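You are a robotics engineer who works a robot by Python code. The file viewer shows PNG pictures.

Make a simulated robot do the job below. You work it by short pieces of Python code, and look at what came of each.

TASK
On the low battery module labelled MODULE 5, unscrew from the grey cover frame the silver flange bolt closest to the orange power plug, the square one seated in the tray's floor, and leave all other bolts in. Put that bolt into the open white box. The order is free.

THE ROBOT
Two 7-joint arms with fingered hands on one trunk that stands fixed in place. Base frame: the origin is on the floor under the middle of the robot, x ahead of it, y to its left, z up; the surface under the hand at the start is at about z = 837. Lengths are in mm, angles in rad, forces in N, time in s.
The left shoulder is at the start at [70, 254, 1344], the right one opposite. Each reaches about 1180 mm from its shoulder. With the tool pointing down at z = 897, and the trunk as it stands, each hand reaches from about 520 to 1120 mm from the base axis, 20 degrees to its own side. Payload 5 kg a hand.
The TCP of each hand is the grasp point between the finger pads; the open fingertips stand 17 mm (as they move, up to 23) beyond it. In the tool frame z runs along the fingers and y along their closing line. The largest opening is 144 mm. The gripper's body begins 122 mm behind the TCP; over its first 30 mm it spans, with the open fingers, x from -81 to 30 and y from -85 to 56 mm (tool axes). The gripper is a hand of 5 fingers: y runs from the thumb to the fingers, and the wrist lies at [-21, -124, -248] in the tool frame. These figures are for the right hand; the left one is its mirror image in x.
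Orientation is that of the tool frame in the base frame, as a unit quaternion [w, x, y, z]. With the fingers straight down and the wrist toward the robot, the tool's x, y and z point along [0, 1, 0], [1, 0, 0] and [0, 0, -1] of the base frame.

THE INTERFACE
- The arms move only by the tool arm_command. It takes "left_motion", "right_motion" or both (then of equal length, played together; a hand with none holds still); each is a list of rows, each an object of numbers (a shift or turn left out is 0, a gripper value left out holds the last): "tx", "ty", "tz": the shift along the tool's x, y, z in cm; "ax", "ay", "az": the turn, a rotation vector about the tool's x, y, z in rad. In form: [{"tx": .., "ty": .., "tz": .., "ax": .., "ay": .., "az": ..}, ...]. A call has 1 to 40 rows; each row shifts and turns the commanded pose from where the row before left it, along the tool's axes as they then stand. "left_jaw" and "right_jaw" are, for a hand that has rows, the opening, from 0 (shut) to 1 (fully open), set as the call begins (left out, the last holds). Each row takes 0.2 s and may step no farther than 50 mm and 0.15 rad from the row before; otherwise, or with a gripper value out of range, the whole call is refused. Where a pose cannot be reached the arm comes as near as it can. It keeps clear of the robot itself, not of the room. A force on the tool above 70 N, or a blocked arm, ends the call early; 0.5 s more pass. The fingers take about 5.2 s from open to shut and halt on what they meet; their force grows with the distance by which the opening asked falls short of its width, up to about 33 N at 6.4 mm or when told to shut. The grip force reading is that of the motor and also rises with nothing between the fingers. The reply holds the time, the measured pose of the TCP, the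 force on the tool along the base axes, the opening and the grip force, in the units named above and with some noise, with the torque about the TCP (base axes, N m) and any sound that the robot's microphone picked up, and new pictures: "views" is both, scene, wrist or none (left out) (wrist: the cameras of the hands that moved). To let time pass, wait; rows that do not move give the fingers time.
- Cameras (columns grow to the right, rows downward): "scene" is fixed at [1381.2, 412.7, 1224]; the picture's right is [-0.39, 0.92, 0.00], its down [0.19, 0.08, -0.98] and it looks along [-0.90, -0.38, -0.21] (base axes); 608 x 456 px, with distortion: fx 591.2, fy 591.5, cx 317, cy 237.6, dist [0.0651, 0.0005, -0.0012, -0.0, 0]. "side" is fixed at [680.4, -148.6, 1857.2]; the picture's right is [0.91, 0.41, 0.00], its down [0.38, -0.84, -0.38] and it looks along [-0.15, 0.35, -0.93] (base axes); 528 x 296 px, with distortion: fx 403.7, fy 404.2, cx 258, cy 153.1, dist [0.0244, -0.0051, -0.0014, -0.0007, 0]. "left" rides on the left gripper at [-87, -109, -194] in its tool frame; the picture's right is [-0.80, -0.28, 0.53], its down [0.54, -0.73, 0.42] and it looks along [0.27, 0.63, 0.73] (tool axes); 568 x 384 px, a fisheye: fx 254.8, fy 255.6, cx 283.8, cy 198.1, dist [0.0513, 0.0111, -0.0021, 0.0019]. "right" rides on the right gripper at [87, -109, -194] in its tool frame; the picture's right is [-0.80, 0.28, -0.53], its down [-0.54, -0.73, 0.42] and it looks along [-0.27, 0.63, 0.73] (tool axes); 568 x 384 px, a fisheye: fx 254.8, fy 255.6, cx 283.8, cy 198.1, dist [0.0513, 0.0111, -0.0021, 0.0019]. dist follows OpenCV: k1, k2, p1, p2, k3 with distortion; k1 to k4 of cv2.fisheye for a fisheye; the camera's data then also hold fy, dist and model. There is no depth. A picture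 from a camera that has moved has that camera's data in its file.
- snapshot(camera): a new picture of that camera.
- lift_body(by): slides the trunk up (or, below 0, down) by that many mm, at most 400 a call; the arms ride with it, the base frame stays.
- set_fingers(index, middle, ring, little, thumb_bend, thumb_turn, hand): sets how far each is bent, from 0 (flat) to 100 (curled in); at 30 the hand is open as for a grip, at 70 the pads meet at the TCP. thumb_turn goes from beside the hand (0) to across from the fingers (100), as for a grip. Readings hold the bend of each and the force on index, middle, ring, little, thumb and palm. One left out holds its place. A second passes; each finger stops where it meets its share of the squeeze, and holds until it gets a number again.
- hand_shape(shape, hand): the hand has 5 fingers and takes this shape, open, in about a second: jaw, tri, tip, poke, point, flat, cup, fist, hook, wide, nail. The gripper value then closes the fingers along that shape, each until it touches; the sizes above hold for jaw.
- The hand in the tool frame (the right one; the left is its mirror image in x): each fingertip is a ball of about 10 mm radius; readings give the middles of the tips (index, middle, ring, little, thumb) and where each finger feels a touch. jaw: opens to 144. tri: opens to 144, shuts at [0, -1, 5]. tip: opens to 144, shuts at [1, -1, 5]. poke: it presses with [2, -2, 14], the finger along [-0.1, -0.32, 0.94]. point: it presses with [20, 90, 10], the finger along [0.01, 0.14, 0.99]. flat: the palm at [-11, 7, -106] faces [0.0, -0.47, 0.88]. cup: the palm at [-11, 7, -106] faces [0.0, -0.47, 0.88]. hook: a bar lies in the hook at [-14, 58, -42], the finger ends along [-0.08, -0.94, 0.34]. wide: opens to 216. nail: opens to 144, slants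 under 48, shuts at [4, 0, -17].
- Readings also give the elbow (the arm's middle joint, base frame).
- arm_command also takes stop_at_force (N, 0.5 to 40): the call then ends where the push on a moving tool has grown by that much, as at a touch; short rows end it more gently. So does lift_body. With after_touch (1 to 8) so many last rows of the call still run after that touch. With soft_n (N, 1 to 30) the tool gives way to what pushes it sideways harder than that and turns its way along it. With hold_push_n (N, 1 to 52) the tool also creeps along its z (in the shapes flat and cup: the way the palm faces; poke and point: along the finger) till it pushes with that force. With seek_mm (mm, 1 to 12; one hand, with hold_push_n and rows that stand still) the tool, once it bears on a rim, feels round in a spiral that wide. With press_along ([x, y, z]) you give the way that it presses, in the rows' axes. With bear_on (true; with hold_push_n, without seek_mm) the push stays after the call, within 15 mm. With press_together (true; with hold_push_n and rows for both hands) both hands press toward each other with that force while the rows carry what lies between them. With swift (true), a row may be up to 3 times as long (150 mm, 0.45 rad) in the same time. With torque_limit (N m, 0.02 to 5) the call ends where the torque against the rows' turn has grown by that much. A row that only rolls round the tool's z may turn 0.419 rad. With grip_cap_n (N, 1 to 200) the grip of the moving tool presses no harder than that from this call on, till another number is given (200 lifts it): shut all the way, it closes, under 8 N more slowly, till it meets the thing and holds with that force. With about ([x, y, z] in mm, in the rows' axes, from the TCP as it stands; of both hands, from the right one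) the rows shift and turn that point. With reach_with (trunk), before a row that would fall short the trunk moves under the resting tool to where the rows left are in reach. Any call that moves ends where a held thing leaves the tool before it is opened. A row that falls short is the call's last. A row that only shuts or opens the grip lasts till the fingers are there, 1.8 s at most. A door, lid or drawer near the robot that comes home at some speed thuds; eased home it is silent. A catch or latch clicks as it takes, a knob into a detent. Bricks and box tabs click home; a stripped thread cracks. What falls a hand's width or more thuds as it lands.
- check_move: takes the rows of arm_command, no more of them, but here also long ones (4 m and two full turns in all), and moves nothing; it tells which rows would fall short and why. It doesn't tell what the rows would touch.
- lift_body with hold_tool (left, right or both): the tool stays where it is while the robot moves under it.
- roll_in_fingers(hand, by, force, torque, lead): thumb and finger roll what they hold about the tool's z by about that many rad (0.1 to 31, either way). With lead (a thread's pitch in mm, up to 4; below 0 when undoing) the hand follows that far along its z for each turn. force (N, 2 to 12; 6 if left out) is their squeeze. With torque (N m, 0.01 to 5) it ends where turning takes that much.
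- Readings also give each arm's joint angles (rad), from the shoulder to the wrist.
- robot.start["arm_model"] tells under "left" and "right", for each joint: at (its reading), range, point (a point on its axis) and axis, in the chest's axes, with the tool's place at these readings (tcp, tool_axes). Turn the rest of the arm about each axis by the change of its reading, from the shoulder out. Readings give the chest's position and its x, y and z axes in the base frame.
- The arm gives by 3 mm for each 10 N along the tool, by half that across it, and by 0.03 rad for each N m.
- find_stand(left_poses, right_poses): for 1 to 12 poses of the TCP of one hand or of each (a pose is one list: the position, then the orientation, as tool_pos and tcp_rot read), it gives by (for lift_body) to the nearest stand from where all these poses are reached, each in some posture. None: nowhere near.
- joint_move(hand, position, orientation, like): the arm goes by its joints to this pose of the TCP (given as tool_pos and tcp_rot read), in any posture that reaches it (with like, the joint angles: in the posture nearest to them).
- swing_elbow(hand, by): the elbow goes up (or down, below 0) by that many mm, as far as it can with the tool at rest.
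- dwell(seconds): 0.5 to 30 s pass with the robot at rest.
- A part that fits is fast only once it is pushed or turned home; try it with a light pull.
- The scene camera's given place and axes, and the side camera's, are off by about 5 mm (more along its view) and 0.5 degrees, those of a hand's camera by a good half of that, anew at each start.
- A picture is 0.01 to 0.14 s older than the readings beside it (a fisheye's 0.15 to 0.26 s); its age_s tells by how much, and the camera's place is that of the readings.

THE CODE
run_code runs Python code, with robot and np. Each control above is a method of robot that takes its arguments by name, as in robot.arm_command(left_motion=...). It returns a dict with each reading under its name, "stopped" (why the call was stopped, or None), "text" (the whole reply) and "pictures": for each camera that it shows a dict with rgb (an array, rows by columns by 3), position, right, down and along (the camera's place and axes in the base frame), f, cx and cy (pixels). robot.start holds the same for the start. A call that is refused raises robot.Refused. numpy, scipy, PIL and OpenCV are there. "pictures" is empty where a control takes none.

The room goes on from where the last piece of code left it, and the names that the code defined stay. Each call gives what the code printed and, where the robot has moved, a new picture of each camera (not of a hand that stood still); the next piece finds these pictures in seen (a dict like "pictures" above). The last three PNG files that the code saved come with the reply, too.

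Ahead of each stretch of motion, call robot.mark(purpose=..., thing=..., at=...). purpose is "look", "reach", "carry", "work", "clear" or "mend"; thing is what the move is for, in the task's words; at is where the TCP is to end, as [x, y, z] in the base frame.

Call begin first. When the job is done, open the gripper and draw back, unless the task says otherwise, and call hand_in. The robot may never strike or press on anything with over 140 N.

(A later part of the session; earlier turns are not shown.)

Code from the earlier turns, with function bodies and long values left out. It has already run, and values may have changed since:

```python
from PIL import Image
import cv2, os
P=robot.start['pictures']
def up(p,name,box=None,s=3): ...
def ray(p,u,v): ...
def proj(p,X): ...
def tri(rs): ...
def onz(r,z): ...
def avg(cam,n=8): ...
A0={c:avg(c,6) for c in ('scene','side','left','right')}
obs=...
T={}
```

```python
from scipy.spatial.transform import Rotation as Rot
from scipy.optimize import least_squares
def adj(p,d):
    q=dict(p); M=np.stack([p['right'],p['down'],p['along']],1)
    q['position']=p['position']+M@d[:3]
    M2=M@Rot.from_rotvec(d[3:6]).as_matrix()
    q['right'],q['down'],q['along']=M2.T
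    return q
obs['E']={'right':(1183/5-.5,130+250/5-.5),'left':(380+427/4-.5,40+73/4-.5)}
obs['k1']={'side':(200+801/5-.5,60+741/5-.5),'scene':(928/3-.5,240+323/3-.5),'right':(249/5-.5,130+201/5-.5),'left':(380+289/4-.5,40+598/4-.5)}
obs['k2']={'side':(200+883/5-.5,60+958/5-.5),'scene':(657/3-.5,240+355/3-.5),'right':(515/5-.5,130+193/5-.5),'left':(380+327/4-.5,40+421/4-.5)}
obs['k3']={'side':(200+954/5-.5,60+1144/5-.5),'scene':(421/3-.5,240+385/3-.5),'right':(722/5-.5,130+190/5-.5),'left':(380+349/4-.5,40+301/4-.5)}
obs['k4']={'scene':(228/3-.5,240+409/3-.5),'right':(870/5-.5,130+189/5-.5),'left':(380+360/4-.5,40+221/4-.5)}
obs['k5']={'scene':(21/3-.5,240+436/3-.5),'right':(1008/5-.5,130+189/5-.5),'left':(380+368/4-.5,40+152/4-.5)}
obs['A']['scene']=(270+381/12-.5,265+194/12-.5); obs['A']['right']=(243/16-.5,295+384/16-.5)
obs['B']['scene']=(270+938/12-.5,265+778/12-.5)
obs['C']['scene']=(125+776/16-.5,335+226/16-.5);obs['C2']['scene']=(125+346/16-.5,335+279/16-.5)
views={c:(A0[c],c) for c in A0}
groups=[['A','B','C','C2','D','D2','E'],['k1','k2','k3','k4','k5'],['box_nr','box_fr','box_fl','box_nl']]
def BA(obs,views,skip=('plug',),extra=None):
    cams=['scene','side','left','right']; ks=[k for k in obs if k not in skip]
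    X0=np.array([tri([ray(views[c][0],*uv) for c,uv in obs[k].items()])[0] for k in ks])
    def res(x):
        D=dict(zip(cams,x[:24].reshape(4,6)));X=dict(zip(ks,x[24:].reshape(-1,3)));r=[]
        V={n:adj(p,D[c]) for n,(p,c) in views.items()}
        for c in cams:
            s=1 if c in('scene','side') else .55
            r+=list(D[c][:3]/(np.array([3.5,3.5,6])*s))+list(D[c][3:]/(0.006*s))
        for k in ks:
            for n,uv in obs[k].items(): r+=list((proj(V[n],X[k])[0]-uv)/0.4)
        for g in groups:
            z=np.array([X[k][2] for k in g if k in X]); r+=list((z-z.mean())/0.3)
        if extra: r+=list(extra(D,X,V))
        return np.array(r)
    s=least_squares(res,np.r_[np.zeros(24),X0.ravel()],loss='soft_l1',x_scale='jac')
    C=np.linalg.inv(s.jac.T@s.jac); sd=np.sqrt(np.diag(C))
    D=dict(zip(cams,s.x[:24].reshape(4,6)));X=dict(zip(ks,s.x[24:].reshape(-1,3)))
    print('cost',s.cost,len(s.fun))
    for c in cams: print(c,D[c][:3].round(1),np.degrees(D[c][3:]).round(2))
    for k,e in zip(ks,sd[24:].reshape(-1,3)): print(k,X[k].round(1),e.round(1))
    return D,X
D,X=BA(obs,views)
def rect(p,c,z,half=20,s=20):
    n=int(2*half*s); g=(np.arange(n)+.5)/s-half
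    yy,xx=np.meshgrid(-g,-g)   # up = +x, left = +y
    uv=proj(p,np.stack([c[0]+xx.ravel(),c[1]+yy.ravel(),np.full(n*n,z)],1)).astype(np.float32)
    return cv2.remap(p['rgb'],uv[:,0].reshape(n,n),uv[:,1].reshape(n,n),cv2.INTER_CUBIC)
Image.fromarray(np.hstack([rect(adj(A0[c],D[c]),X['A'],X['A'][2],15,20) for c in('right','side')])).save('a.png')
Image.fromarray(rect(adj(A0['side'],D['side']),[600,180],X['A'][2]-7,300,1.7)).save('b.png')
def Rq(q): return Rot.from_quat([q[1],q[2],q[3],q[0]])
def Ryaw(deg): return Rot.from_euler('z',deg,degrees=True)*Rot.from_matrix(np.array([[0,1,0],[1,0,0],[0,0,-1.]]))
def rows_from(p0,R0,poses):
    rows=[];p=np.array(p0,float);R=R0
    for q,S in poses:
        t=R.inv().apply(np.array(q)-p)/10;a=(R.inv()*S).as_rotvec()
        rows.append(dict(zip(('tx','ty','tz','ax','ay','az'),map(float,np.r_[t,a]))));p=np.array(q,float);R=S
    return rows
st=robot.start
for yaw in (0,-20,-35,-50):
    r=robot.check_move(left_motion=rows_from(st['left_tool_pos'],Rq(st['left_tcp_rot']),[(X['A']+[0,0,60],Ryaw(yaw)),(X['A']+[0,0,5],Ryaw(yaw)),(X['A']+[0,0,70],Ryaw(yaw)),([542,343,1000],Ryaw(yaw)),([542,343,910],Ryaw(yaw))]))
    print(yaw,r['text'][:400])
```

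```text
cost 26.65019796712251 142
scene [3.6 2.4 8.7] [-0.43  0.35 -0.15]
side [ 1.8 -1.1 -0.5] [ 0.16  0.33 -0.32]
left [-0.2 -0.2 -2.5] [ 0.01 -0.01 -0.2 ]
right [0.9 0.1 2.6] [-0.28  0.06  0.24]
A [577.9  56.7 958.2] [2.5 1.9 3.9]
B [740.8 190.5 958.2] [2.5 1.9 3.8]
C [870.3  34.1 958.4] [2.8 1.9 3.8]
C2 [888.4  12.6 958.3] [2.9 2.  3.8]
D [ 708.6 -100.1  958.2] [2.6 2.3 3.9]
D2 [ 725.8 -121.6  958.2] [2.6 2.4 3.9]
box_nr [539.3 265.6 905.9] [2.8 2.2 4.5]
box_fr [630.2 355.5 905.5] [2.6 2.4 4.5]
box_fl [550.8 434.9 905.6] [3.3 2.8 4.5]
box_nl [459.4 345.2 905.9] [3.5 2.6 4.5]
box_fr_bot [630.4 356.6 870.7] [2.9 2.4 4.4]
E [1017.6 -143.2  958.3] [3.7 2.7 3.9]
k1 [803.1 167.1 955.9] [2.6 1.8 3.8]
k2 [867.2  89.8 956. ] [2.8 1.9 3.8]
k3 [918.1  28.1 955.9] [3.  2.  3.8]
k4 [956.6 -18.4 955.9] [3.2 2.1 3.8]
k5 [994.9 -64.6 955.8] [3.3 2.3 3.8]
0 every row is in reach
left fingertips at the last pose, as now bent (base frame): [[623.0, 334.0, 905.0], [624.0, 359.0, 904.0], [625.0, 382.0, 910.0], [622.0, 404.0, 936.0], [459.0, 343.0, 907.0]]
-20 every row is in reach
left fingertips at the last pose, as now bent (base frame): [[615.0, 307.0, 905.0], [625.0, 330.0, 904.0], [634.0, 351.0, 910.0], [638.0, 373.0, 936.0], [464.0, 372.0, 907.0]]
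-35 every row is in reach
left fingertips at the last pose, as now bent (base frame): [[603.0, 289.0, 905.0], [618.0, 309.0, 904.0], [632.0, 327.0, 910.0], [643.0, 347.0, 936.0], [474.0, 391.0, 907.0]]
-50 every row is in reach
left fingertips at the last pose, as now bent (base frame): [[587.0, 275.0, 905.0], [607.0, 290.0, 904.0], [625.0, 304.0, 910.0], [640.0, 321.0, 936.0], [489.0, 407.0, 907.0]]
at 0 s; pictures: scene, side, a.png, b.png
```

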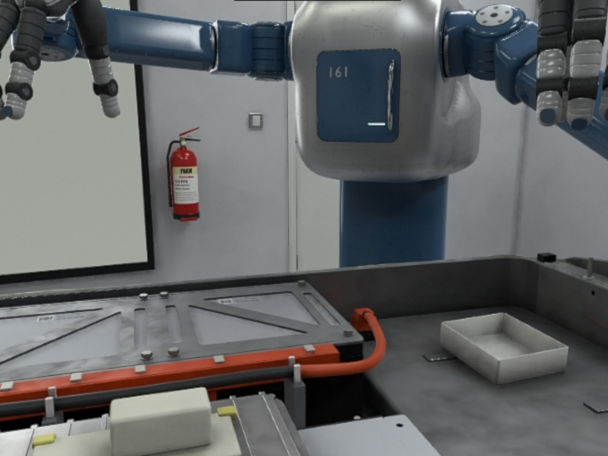

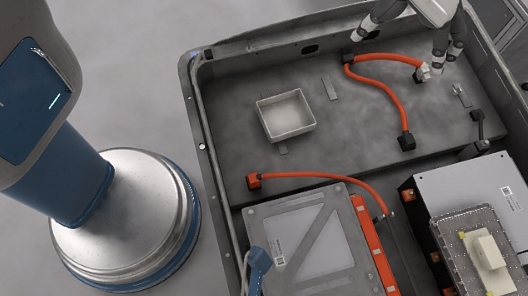

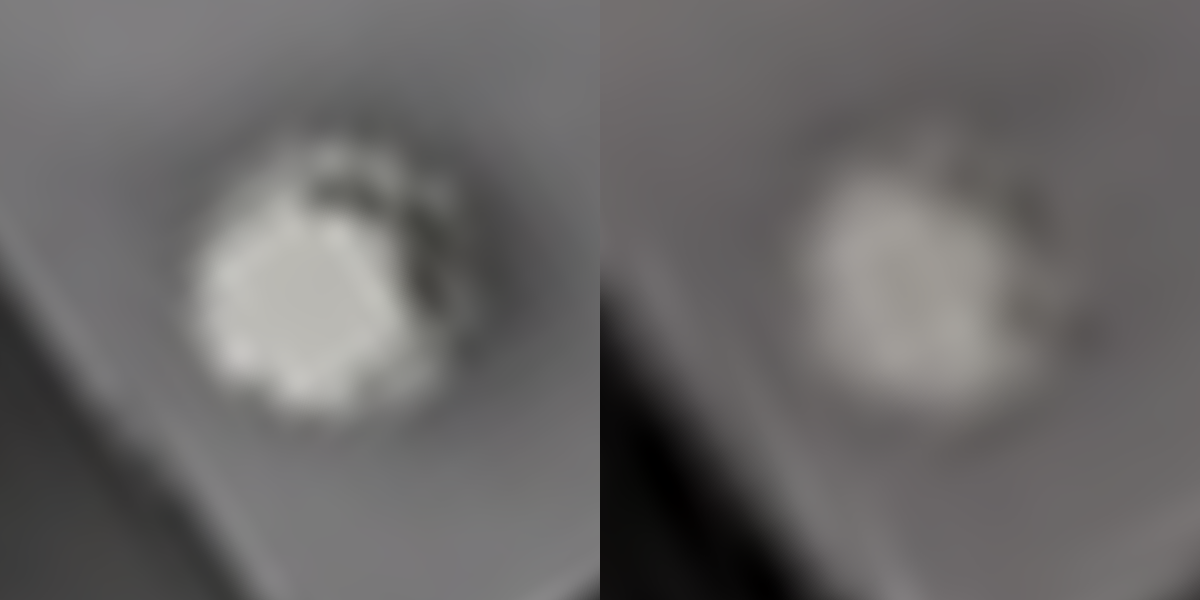

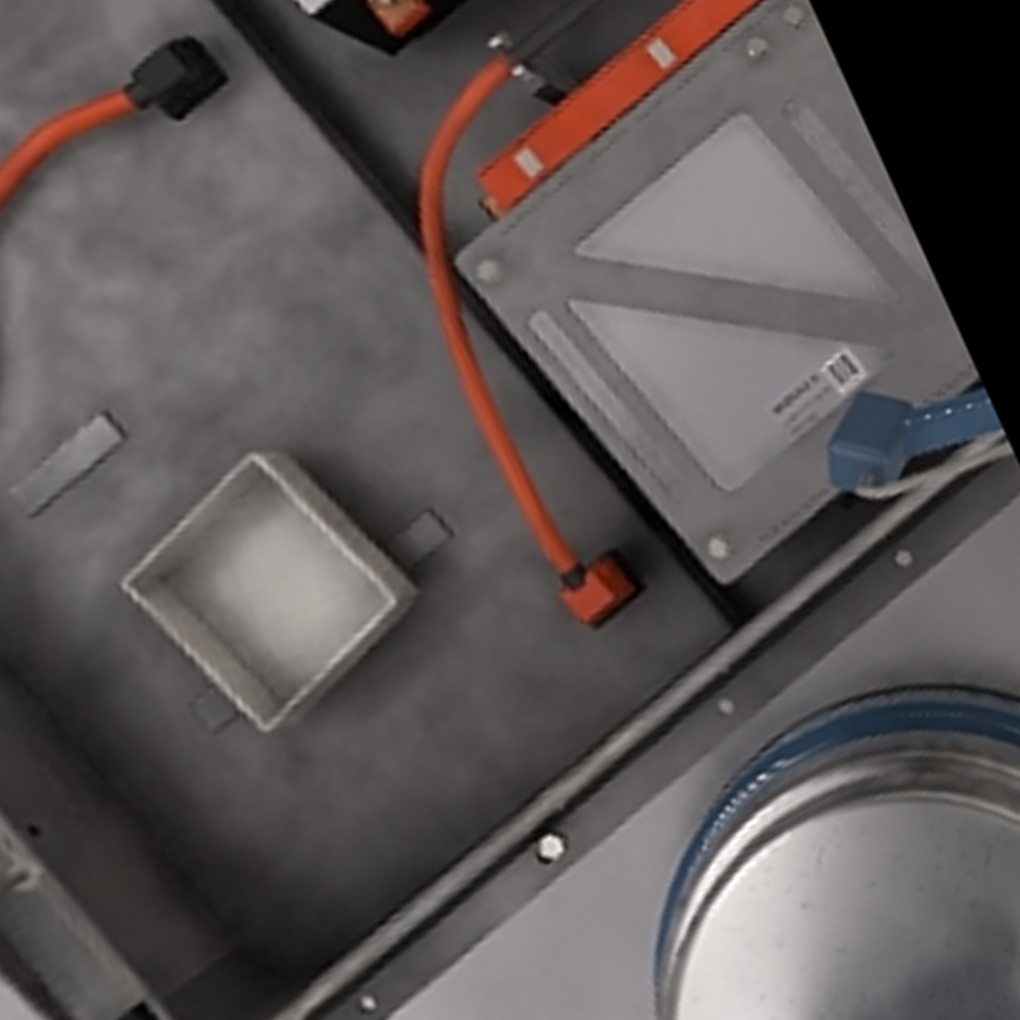

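```python
from scipy.spatial.transform import Slerp
def bez(pts,n,R0,R1):
    pts=np.array(pts,float); ts=np.linspace(0,1,400)
    def B(t):
        q=pts.copy()
        while len(q)>1: q=q[:-1]*(1-t)+q[1:]*t
        return q[0]
    C=np.array([B(t) for t in ts]); L=np.r_[0,np.cumsum(np.linalg.norm(np.diff(C,axis=0),axis=1))]
    sl=Slerp([0,1],Rot.concatenate([R0,R1])); out=[]
    for i in range(1,n+1):
        u=i/n; s=u*u*(3-2*u)
        out.append((np.array([np.interp(s*L[-1],L,C[:,k]) for k in range(3)]),sl(s)))
    return out
def show(r):
    print('\n'.join(l for l in r['text'].split('\n') if not l.startswith(('right_','chest axes','trunk'))))
cp=np.array(st['left_tool_pos'],float);cR=Rq(st['left_tcp_rot'])
RG=Ryaw(-14); H=np.array([578,57,1012.])
poses=bez([cp,[585,72,1110],H],18,cR,RG)
rows=rows_from(cp,cR,poses)
ck=robot.check_move(left_motion=rows)['text'];print(ck)
if 'every row is in reach' in ck:
    robot.mark(purpose='reach',thing='silver flange bolt closest to the orange power plug',at=[578,57,967])
    r=robot.hand_shape(shape='tip',hand='left');show(r)
    r=robot.arm_command(left_motion=rows,left_jaw=0.2);show(r);cp,cR=poses[-1]
    L1=avg('left',6); r1=r
    up(L1,'a.png',None,2.5); up(L1,'b.png',(220,160,380,320),7)
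```

```text
every row is in reach
left fingertips at the last pose, as now bent (base frame): [[653.0, 29.0, 1007.0], [660.0, 53.0, 1007.0], [667.0, 75.0, 1013.0], [669.0, 97.0, 1039.0], [497.0, 77.0, 1009.0]]
time_s: 0.9
left_tool_pos: [731.4, 399.6, 1217.5]
left_tcp_rot: [-0.001, 0.706, 0.708, -0.001]
left_ft_force: [-0.3, 0.2, 0.4]
left_wrist_torque: [-0.01, -0.01, 0.01]
left_opening: 140.2
left_finger_force: 0.1
left_shape: tip
left_bend: [32.0, 90.0, 93.0, 93.0, 31.0, 97.0]
left_finger forces: [0.0, 0.0, 0.0, 0.0, 0.0, 0.0]
left_fingertips: [[-0.1, 75.6, 5.2], [13.0, -5.1, -60.7], [35.6, -10.5, -73.5], [52.5, -11.9, -81.9], [-0.4, -83.2, 3.2]]
left_joint angles: [0.855, 0.733, -0.199, 1.936, 0.805, -1.904, 0.41]
left_elbow: [357.9, 560.1, 1139.4]
chest position: [7.2, 0.3, 1343.5]
time_s: 5.8
left_tool_pos: [578.0, 56.1, 1013.1]
left_tcp_rot: [-0.003, 0.788, 0.615, 0.0]
left_ft_force: [-0.1, -0.7, 0.8]
left_wrist_torque: [-0.03, 0.01, 0.0]
left_opening: 29.2
left_finger_force: 0.1
left_shape: tip
left_bend: [62.0, 93.0, 95.0, 96.0, 62.0, 100.0]
left_finger forces: [0.0, 0.1, 0.0, 0.1, 0.0, 0.0]
left_fingertips: [[-6.5, 22.4, 6.0], [18.2, -6.1, -66.1], [34.6, -9.7, -78.1], [51.6, -11.9, -87.5], [0.2, -25.9, 3.9]]
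left_joint angles: [0.78, 0.576, -0.944, 2.332, 0.532, -1.763, 0.972]
left_elbow: [372.4, 485.5, 1067.4]
left joints allow a turn about the tool's z of: [4.189, -0.349]
chest position: [7.5, -0.4, 1344.6]
at 6 s; pictures: scene, left, side, a.png, b.png
```

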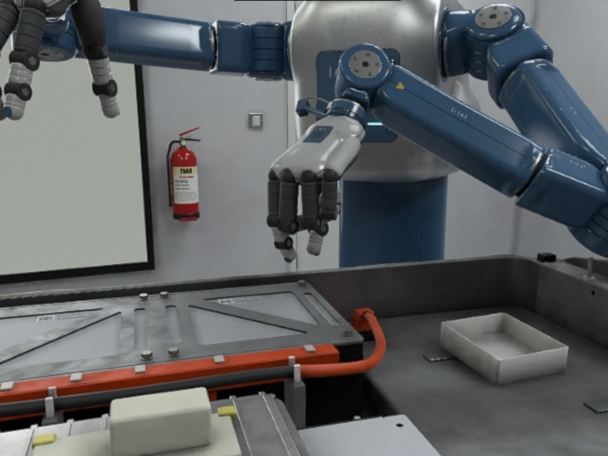

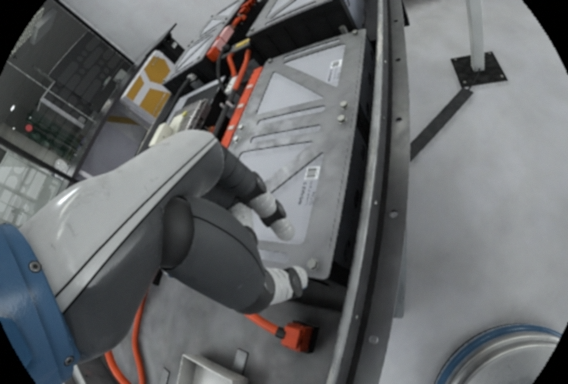

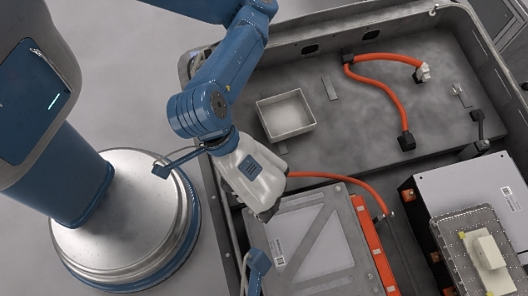

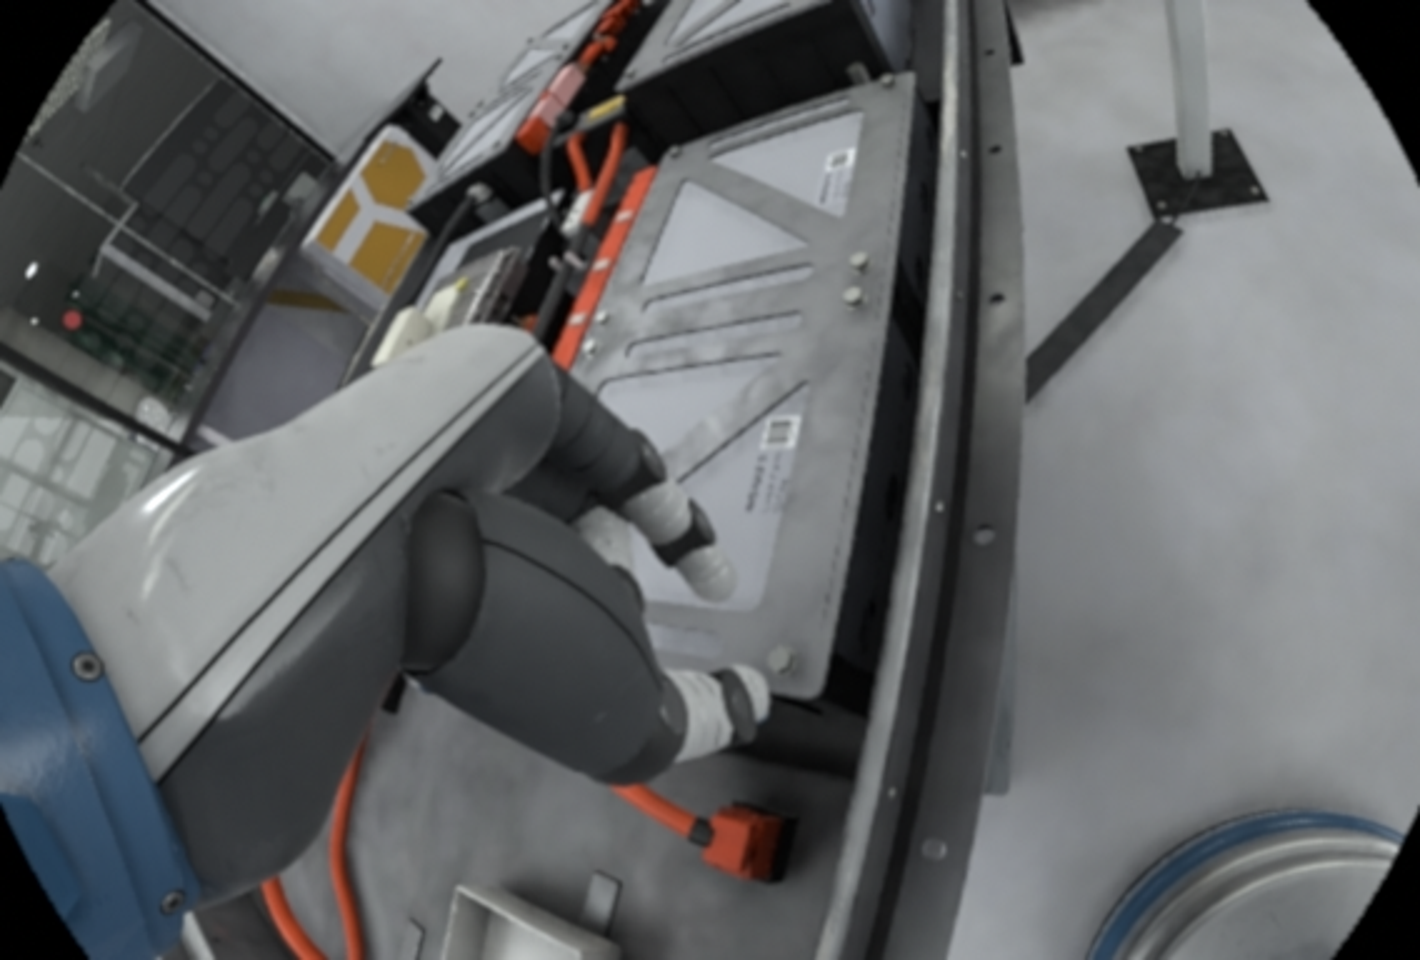

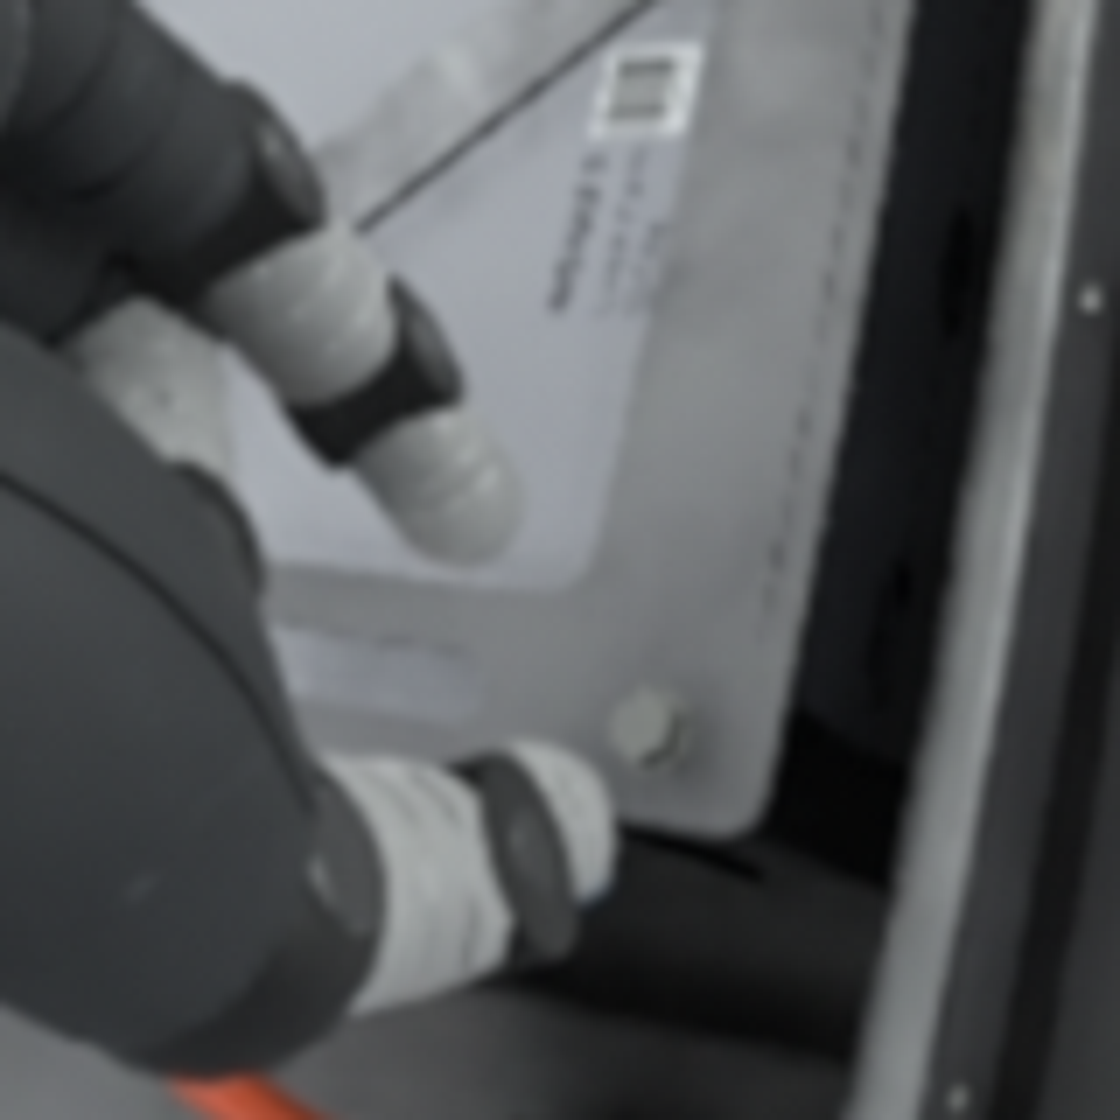

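```python
S1=avg('scene',5); Sd1=avg('side',5)
def tips(r): return np.array(r['left_tool_pos'])+Rq(r['left_tcp_rot']).apply(np.array(r['left_fingertips']))
print('tips L',proj(adj(L1,D['left']),tips(r1)[[0,4]]),'A',proj(adj(L1,D['left']),X['A']))
print('tips scene',proj(adj(S1,D['scene']),tips(r1)[[0,4]]))
for k in X: print(k,proj(adj(L1,D['left']),X[k]).round(1))
up(L1,'a.png',(220,20,380,160),8)
up(S1,'b.png',(260,215,340,295),12)
ims=[]
for p,c in((A0['side'],'side'),(A0['right'],'right'),(L1,'left')):
    ims.append(np.array(Image.fromarray(rect(adj(p,D[c]),[672,-2],950,40,7)).rotate(-39.5,Image.BICUBIC)))
Image.fromarray(np.hstack(ims)).save('c.png')
sc=adj(S1,D['scene']);sd=adj(Sd1,D['side'])
print('black',tri([ray(sc,546,254),ray(sd,208,54)]))
print('pin',tri([ray(sc,590,258),ray(sd,245,38)]))
```

```text
tips L [[288.76864957 229.05379013]
 [297.20968099 274.7753038 ]] A [[312.50554305 262.92312454]]
tips scene [[287.92377816 251.76634439]
 [311.07901659 244.96370591]]
A [[312.5 262.9]]
B [[198.9 242.1]]
C [[236.5 138.4]]
C2 [[241.2 126.7]]
D [[340.9 117.8]]
D2 [[343.5 103.8]]
box_nr [[235.7 380.4]]
box_fr [[184.4 353.8]]
box_fl [[173.9 411.1]]
box_nl [[223.6 447.9]]
box_fr_bot [[199.  354.2]]
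E [[269.6  60.7]]
k1 [[199.7 209.6]]
k2 [[218. 161.]]
k3 [[231.8 127.7]]
k4 [[241.3 105.8]]
k5 [[250.   86.5]]
black (array([300.64502189, 393.49607599, 969.31265171]), [1.3, 1.3])
pin (array([376.24421665, 461.18395484, 989.61223264]), [3.1, 3.1])
at 6 s; pictures: a.png, b.png, c.png
```

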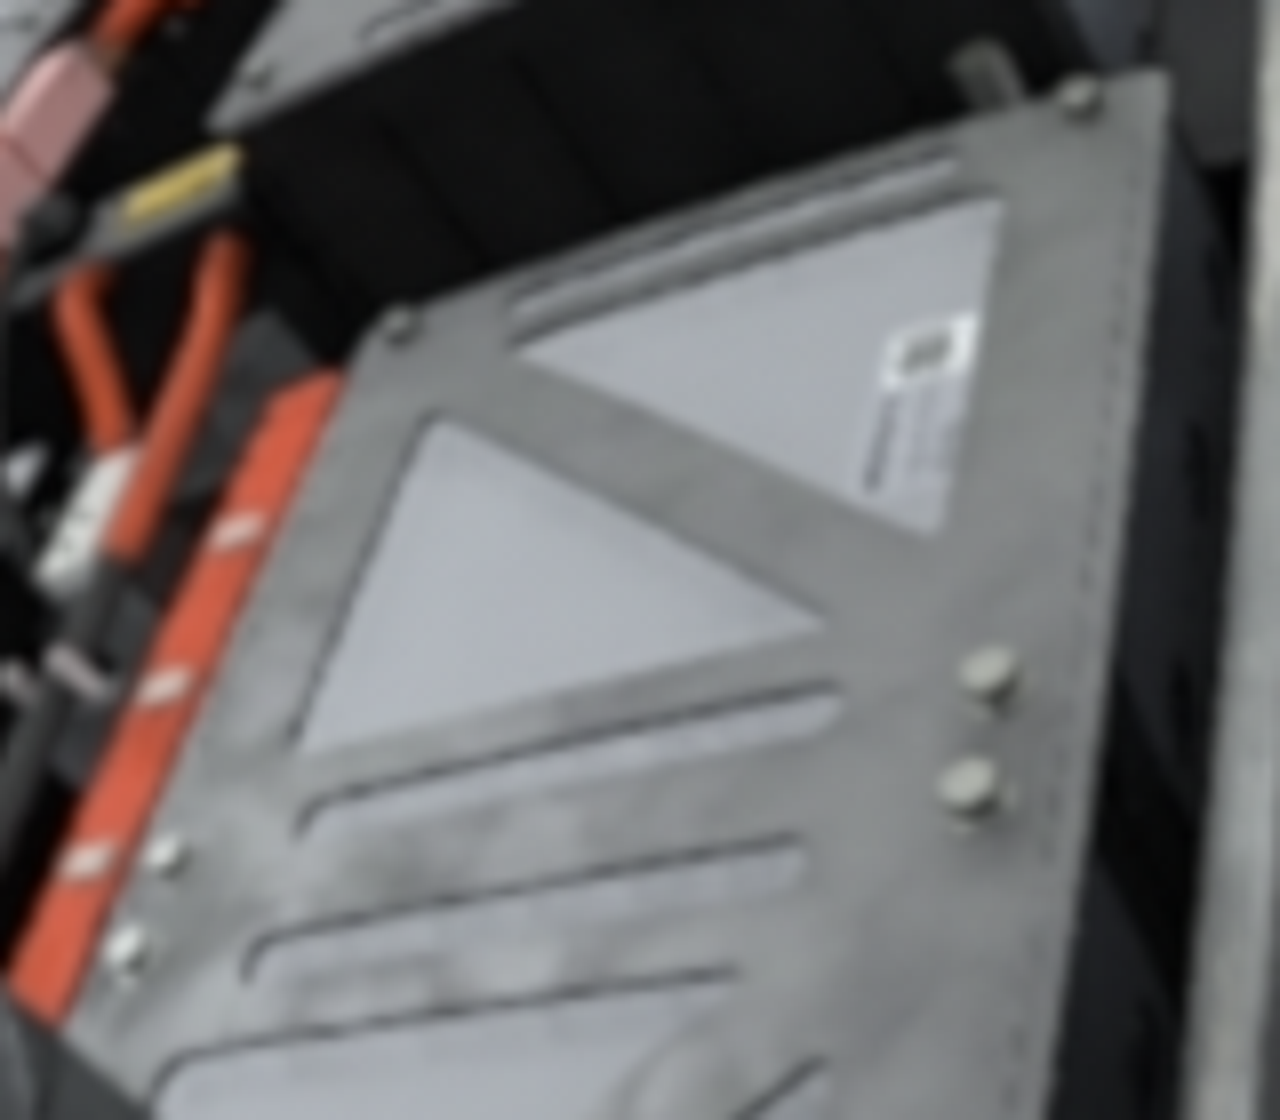

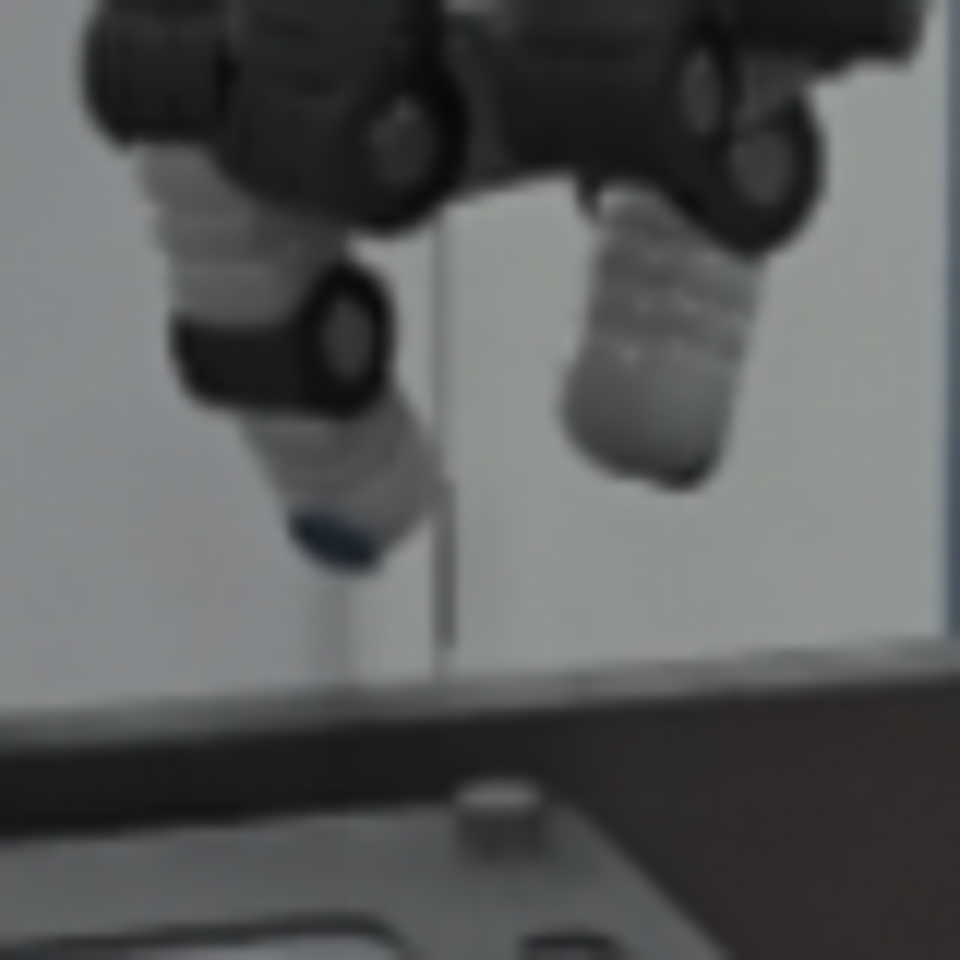

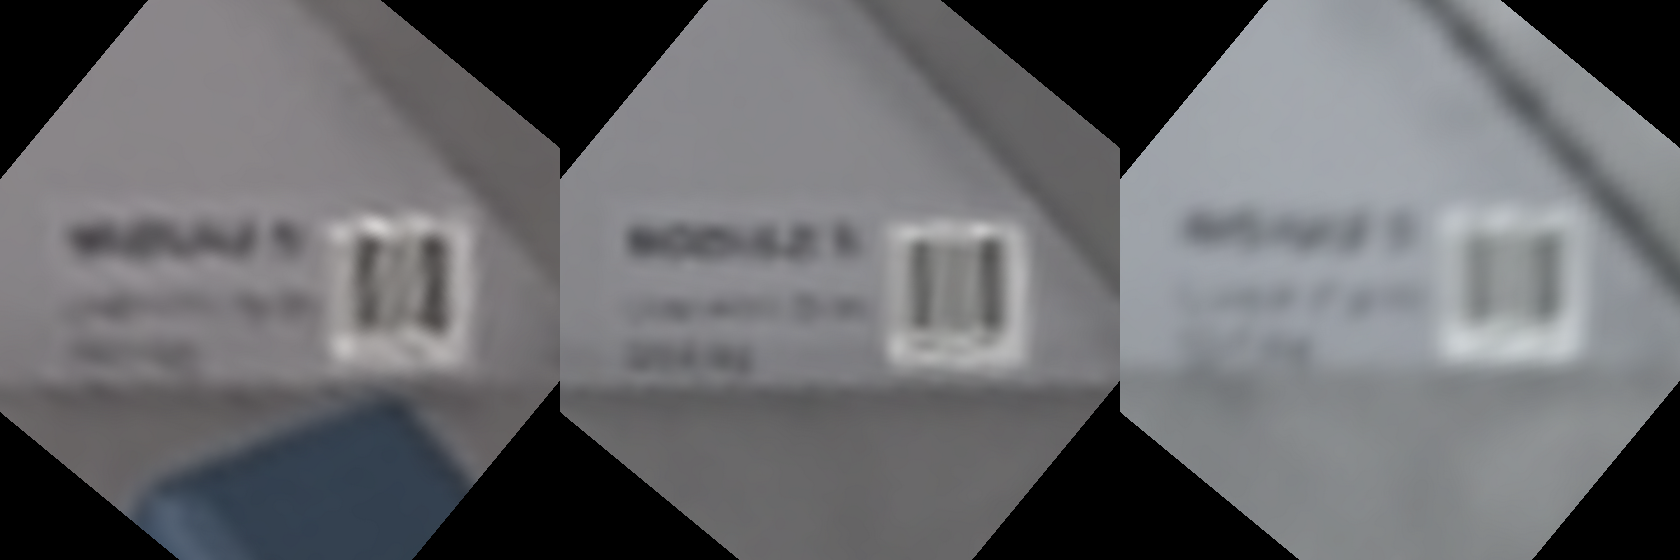

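```python
views['L1']=(L1,'left')
f8=lambda x,y:(220+x/8-.5,20+y/8-.5)
obs['A']['L1']=(220+639/7-.5,160+725/7-.5)
obs['D']['L1']=f8(968,787);obs['D2']['L1']=f8(987,673);obs['C']['L1']=f8(125,945);obs['C2']['L1']=f8(163,852);obs['E']['L1']=f8(398,322)
obs['k3']['L1']=f8(88,863);obs['k4']['L1']=f8(163,686);obs['k5']['L1']=f8(236,531)
obs['F']={'L1':f8(1078,93),'right':(1313/5-.5,130+722/5-.5)};groups[0].append('F')
tp=tips(r1)
tipobs=[('L1',tp[0],(285.8,231.8)),('L1',tp[4],(297,277.2)),('scene',tp[0],(289.5,254.5)),('scene',tp[4],(313.4,247.6))]
def extra(D,X,V):
    return np.concatenate([(proj(V[n],P_)[0]-uv)/0.8 for n,P_,uv in tipobs])
D_,X_=BA(obs,views)
D,X=BA(obs,views,extra=extra)
def over(p,box,s,pts,rad=None):
    im=np.array(Image.fromarray(p['rgb']).crop(box).resize(((box[2]-box[0])*s,(box[3]-box[1])*s),Image.BICUBIC))
    for P_,R_ in zip(pts,rad):
        d=P_-p['position'];d/=np.linalg.norm(d);a=np.cross(d,[0,0,1.]);a/=np.linalg.norm(a);b=np.cross(d,a)
        t=np.linspace(0,2*np.pi,40);uv=proj(p,P_+R_*(np.outer(np.cos(t),a)+np.outer(np.sin(t),b)))
        cv2.polylines(im,[((uv+.5-box[:2])*s).astype(np.int32)],True,(255,0,0),1)
    return im
Image.fromarray(np.hstack([over(adj(L1,D['left']),(260,210,340,295),10,[tp[0],tp[4],X['A']],[9.3,10,5.5]),over(adj(S1,D['scene']),(260,210,340,295),10,[tp[0],tp[4],X['A']],[9.3,10,5.5])])).save('a.png')
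ims=[]
for p,c in((A0['right'],'right'),(L1,'left'),(A0['left'],'left')):
    ims.append(np.array(Image.fromarray(rect(adj(p,D[c]),[822,-186],X['A'][2]-10,40,7)).rotate(-39.5,Image.BICUBIC)))
Image.fromarray(np.hstack(ims)).save('b.png')
up(A0['side'],'c.png',(160,0,360,120),7)
```

```text
cost 30.26937833050397 165
scene [ 2.5  1.4 11.5] [-0.41  0.42 -0.13]
side [ 2.2 -1.3  1.2] [ 0.15  0.35 -0.29]
left [-0.8 -0.7 -0.9] [-0.01  0.2  -0.29]
right [0.4 0.4 2. ] [-0.26  0.1   0.36]
A [578.5  57.  960. ] [2.  1.5 2.1]
B [740.9 190.1 960. ] [2.2 1.7 2.1]
C [869.9  34.2 960.2] [2.4 1.8 2.1]
C2 [887.8  12.7 960.1] [2.4 1.8 2. ]
D [708.  -99.5 959.9] [2.3 1.7 2.1]
D2 [ 725.4 -120.9  959.9] [2.3 1.7 2.1]
box_nr [540.2 264.8 908.1] [2.2 1.6 2.8]
box_fr [630.8 354.3 907.7] [2.2 1.6 2.8]
box_fl [551.8 433.5 907.7] [2.9 1.7 2.7]
box_nl [460.7 344.2 908. ] [2.9 1.7 2.8]
box_fr_bot [631.  355.5 872.7] [2.5 1.7 2.3]
E [1016.6 -143.3  960. ] [3.  2.1 2.1]
k1 [803.  166.7 957.7] [2.2 1.7 2. ]
k2 [866.8  89.7 957.8] [2.4 1.8 2. ]
k3 [917.5  28.2 957.7] [2.5 1.8 2. ]
k4 [955.7 -18.1 957.8] [2.5 1.9 2. ]
k5 [993.7 -64.2 957.7] [2.6 2.  2. ]
F [ 854.6 -277.2  960. ] [2.7 2.1 2.1]
cost 34.802467678140374 173
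scene [ 0.4 -0.1 11.8] [-0.37  0.42 -0.12]
side [ 1.7 -0.9 -1.2] [ 0.11  0.32 -0.24]
left [-0.3 -2.8 -2.9] [ 0.01  0.23 -0.25]
right [2.8 0.6 0.8] [-0.31  0.17  0.35]
A [578.3  54.8 961.9] [1.  0.8 0.9]
B [740.8 187.8 961.8] [1.2 1.  0.9]
C [869.8  31.8 962.1] [1.3 1.1 0.9]
C2 [887.7  10.3 962. ] [1.4 1.1 0.9]
D [ 707.7 -101.9  961.7] [1.3 1.  0.9]
D2 [ 725.1 -123.3  961.8] [1.3 1.  0.9]
box_nr [540.2 262.6 909.8] [1.4 1.  1.9]
box_fr [630.8 352.1 909.4] [1.3 1.  1.9]
box_fl [551.9 431.2 909.5] [2.3 1.2 1.9]
box_nl [460.7 342.  909.8] [2.3 1.2 1.9]
box_fr_bot [631.  353.2 874.6] [1.7 1.1 1.3]
E [1016.3 -145.8  961.9] [1.9 1.4 0.9]
k1 [802.9 164.4 959.5] [1.2 1.1 0.9]
k2 [866.7  87.3 959.6] [1.3 1.1 1. ]
k3 [917.3  25.8 959.5] [1.4 1.2 1. ]
k4 [955.6 -20.5 959.6] [1.5 1.3 1. ]
k5 [993.6 -66.7 959.4] [1.5 1.3 1. ]
F [ 854.2 -279.7  961.8] [1.7 1.4 0.9]
at 6 s; pictures: a.png, b.png, c.png
```

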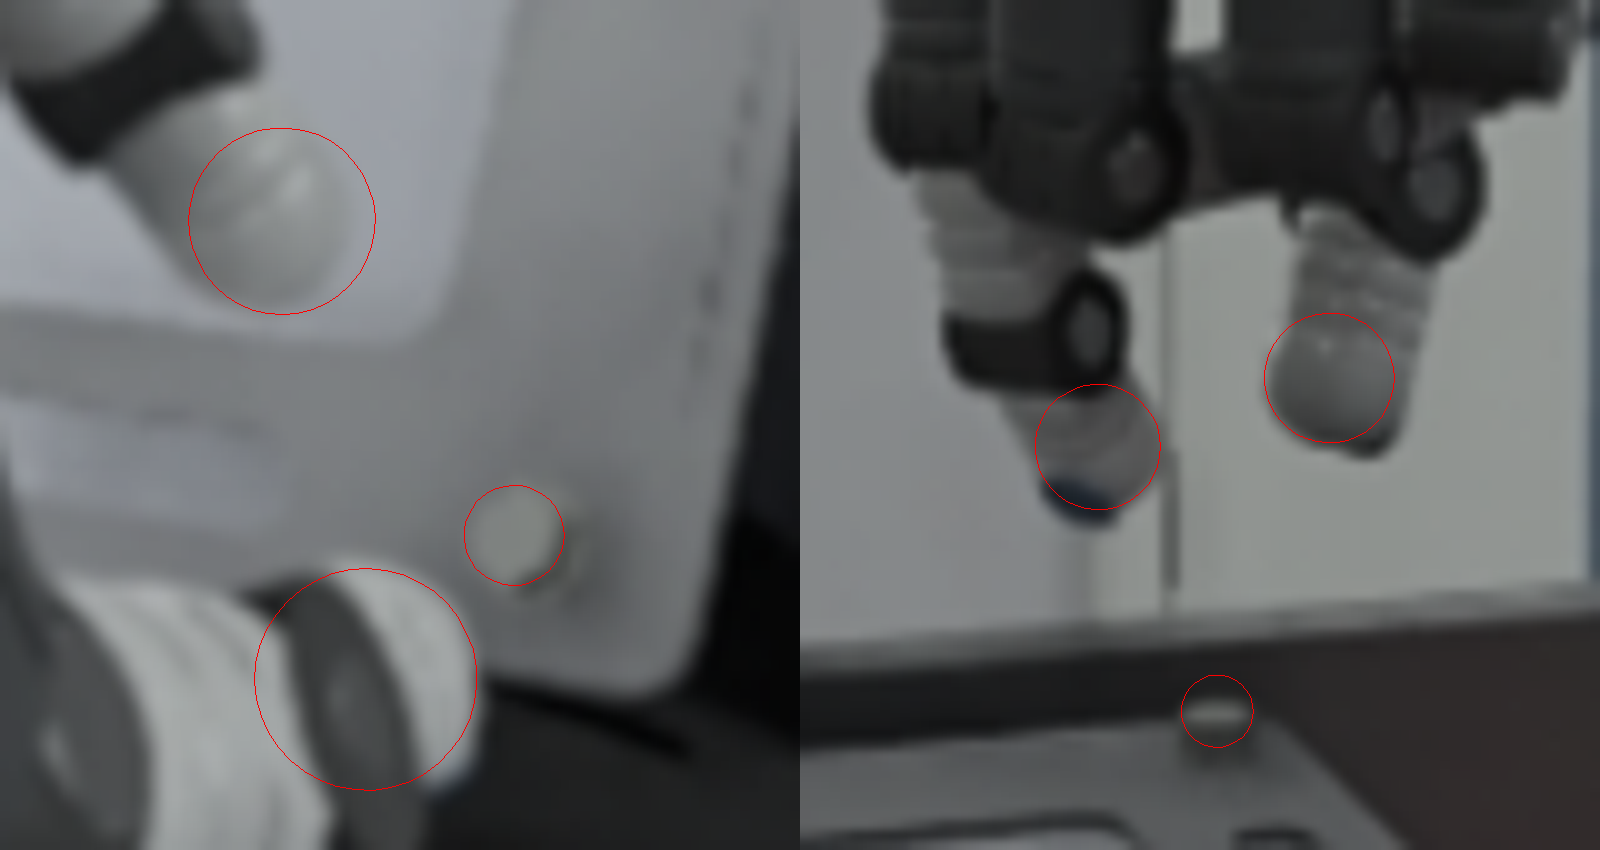

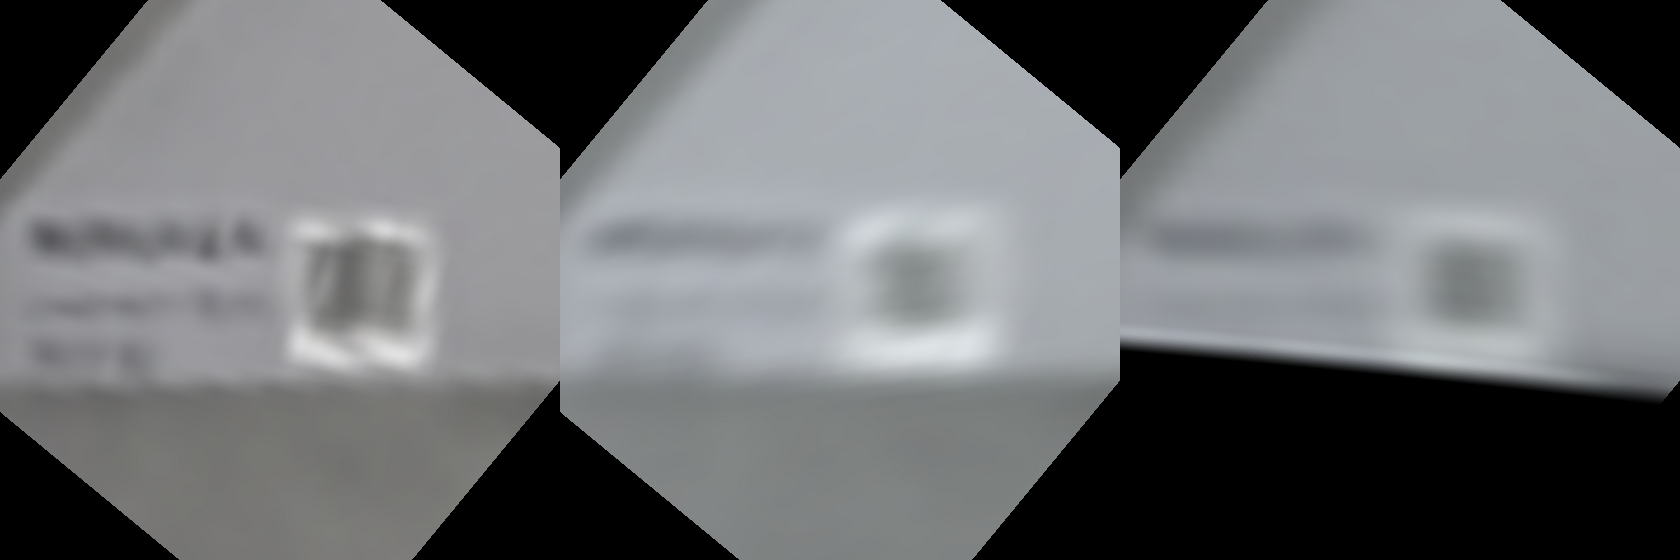

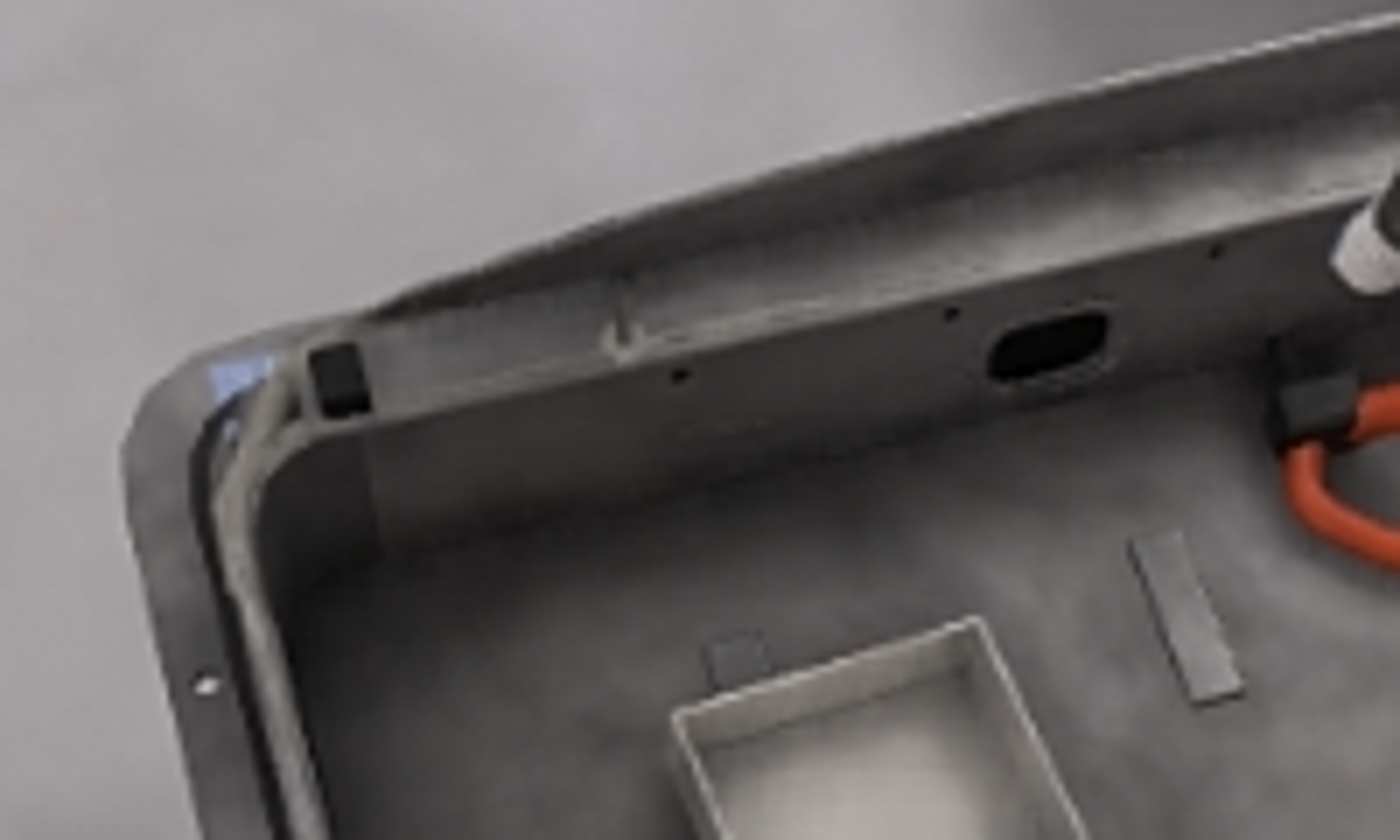

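```python
am=robot.start['arm_model']['left']
def fk(q,chest):
    Rr=Rot.identity();t=np.zeros(3);pts=[]
    for i in range(7):
        p=np.array(am['point'][i]);a=np.array(am['axis'][i]);a/=np.linalg.norm(a)
        pts.append(Rr.apply(p)+t)
        Ri=Rot.from_rotvec(a*(q[i]-am['at'][i]));t=Rr.apply(p-Ri.apply(p))+t;Rr=Rr*Ri
    Rc=Rot.from_matrix(np.array(st['chest axes']).T)
    return chest+Rc.apply(Rr.apply(am['tcp'])+t),Rc*Rr*Rot.from_matrix(np.array(am['tool_axes']).T),chest+Rc.apply(np.array(pts))
q0=np.array(r1['left_joint angles']);ch=np.array(r1['chest position'])
print(fk(q0,ch)[0],fk(q0,ch)[2][3])
def ik(p,R_,ez,chest,q0):
    def f(q):
        a,b,c=fk(q,chest);return np.r_[a-p,300*(b.inv()*R_).as_rotvec(),0.2*(c[3,2]-ez)]
    s=least_squares(f,q0);return s.x,fk(s.x,chest)[2][3]
for dz in(0,150):
  for nm,p in(('bolt',[578,57,969]),('box',[546,347,905])):
    q=q0
    for ez in(1050,1100,1150,1200,1250,1300):
        q,e=ik(np.array(p),RG,ez,ch+[0,0,dz],q);print(dz,nm,e.round(),q.round(2))
from PIL import ImageDraw,ImageFont
import glob
fs=glob.glob('/usr/share/fonts/**/*Bold*.ttf',recursive=True);print(fs[:10])
```

```text
[ 572.17284876   56.81547691 1017.44702697] [ 370.90827683  483.7593929  1069.53744923]
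0 bolt [ 346.  490. 1050.] [ 0.7   0.59 -0.97  2.29  0.46 -1.67  0.95]
0 bolt [ 372.  515. 1100.] [ 0.85  0.66 -1.13  2.29  0.52 -1.6   1.08]
0 bolt [ 394.  530. 1150.] [ 1.    0.71 -1.3   2.29  0.57 -1.53  1.19]
0 bolt [ 413.  538. 1200.] [ 1.16  0.73 -1.47  2.29  0.61 -1.46  1.3 ]
0 bolt [ 429.  539. 1250.] [ 1.32  0.73 -1.64  2.29  0.64 -1.38  1.41]
0 bolt [ 443.  533. 1300.] [ 1.47  0.71 -1.8   2.29  0.66 -1.31  1.51]
0 box [  72.  618. 1050.] [-0.11  0.9  -0.07  2.3   0.7  -1.26  0.38]
0 box [  84.  653. 1100.] [-0.08  1.04 -0.17  2.3   0.71 -1.16  0.5 ]
0 box [ 100.  678. 1150.] [-0.01  1.16 -0.31  2.3   0.71 -1.07  0.61]
0 box [ 120.  696. 1200.] [ 0.13  1.28 -0.51  2.3   0.69 -0.98  0.74]
0 box [ 142.  706. 1250.] [ 0.47  1.38 -0.91  2.3   0.67 -0.9   0.86]
0 box [ 167.  709. 1300.] [ 1.17  1.41 -1.67  2.3   0.62 -0.82  1.01]
150 bolt [ 161.  370. 1050.] [ 0.14  0.3  -0.59  2.12  0.07 -1.46  0.45]
150 bolt [ 226.  452. 1100.] [ 0.32  0.49 -0.83  2.12  0.17 -1.43  0.73]
150 bolt [ 277.  494. 1150.] [ 0.5   0.6  -1.04  2.12  0.23 -1.39  0.92]
150 bolt [ 321.  517. 1200.] [ 0.68  0.67 -1.25  2.12  0.28 -1.35  1.09]
150 bolt [ 360.  528. 1250.] [ 0.86  0.7  -1.46  2.12  0.32 -1.3   1.25]
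150 bolt [ 396.  528. 1300.] [ 1.04  0.7  -1.67  2.12  0.35 -1.25  1.39]
150 box [  10.  389. 1050.] [-0.21  0.28  0.16  2.08  0.47 -1.26 -0.24]
150 box [  13.  500. 1100.] [-0.23  0.56 -0.02  2.08  0.52 -1.12  0.04]
150 box [  32.  569. 1150.] [-0.21  0.75 -0.17  2.08  0.53 -1.01  0.25]
150 box [  60.  617. 1200.] [-0.14  0.92 -0.33  2.08  0.51 -0.92  0.44]
150 box [  93.  652. 1250.] [-0.03  1.06 -0.54  2.08  0.48 -0.84  0.63]
150 box [ 131.  675. 1300.] [ 0.19  1.18 -0.83  2.08  0.42 -0.77  0.84]
[]
at 6 s; pictures: none, as the robot has not moved
```

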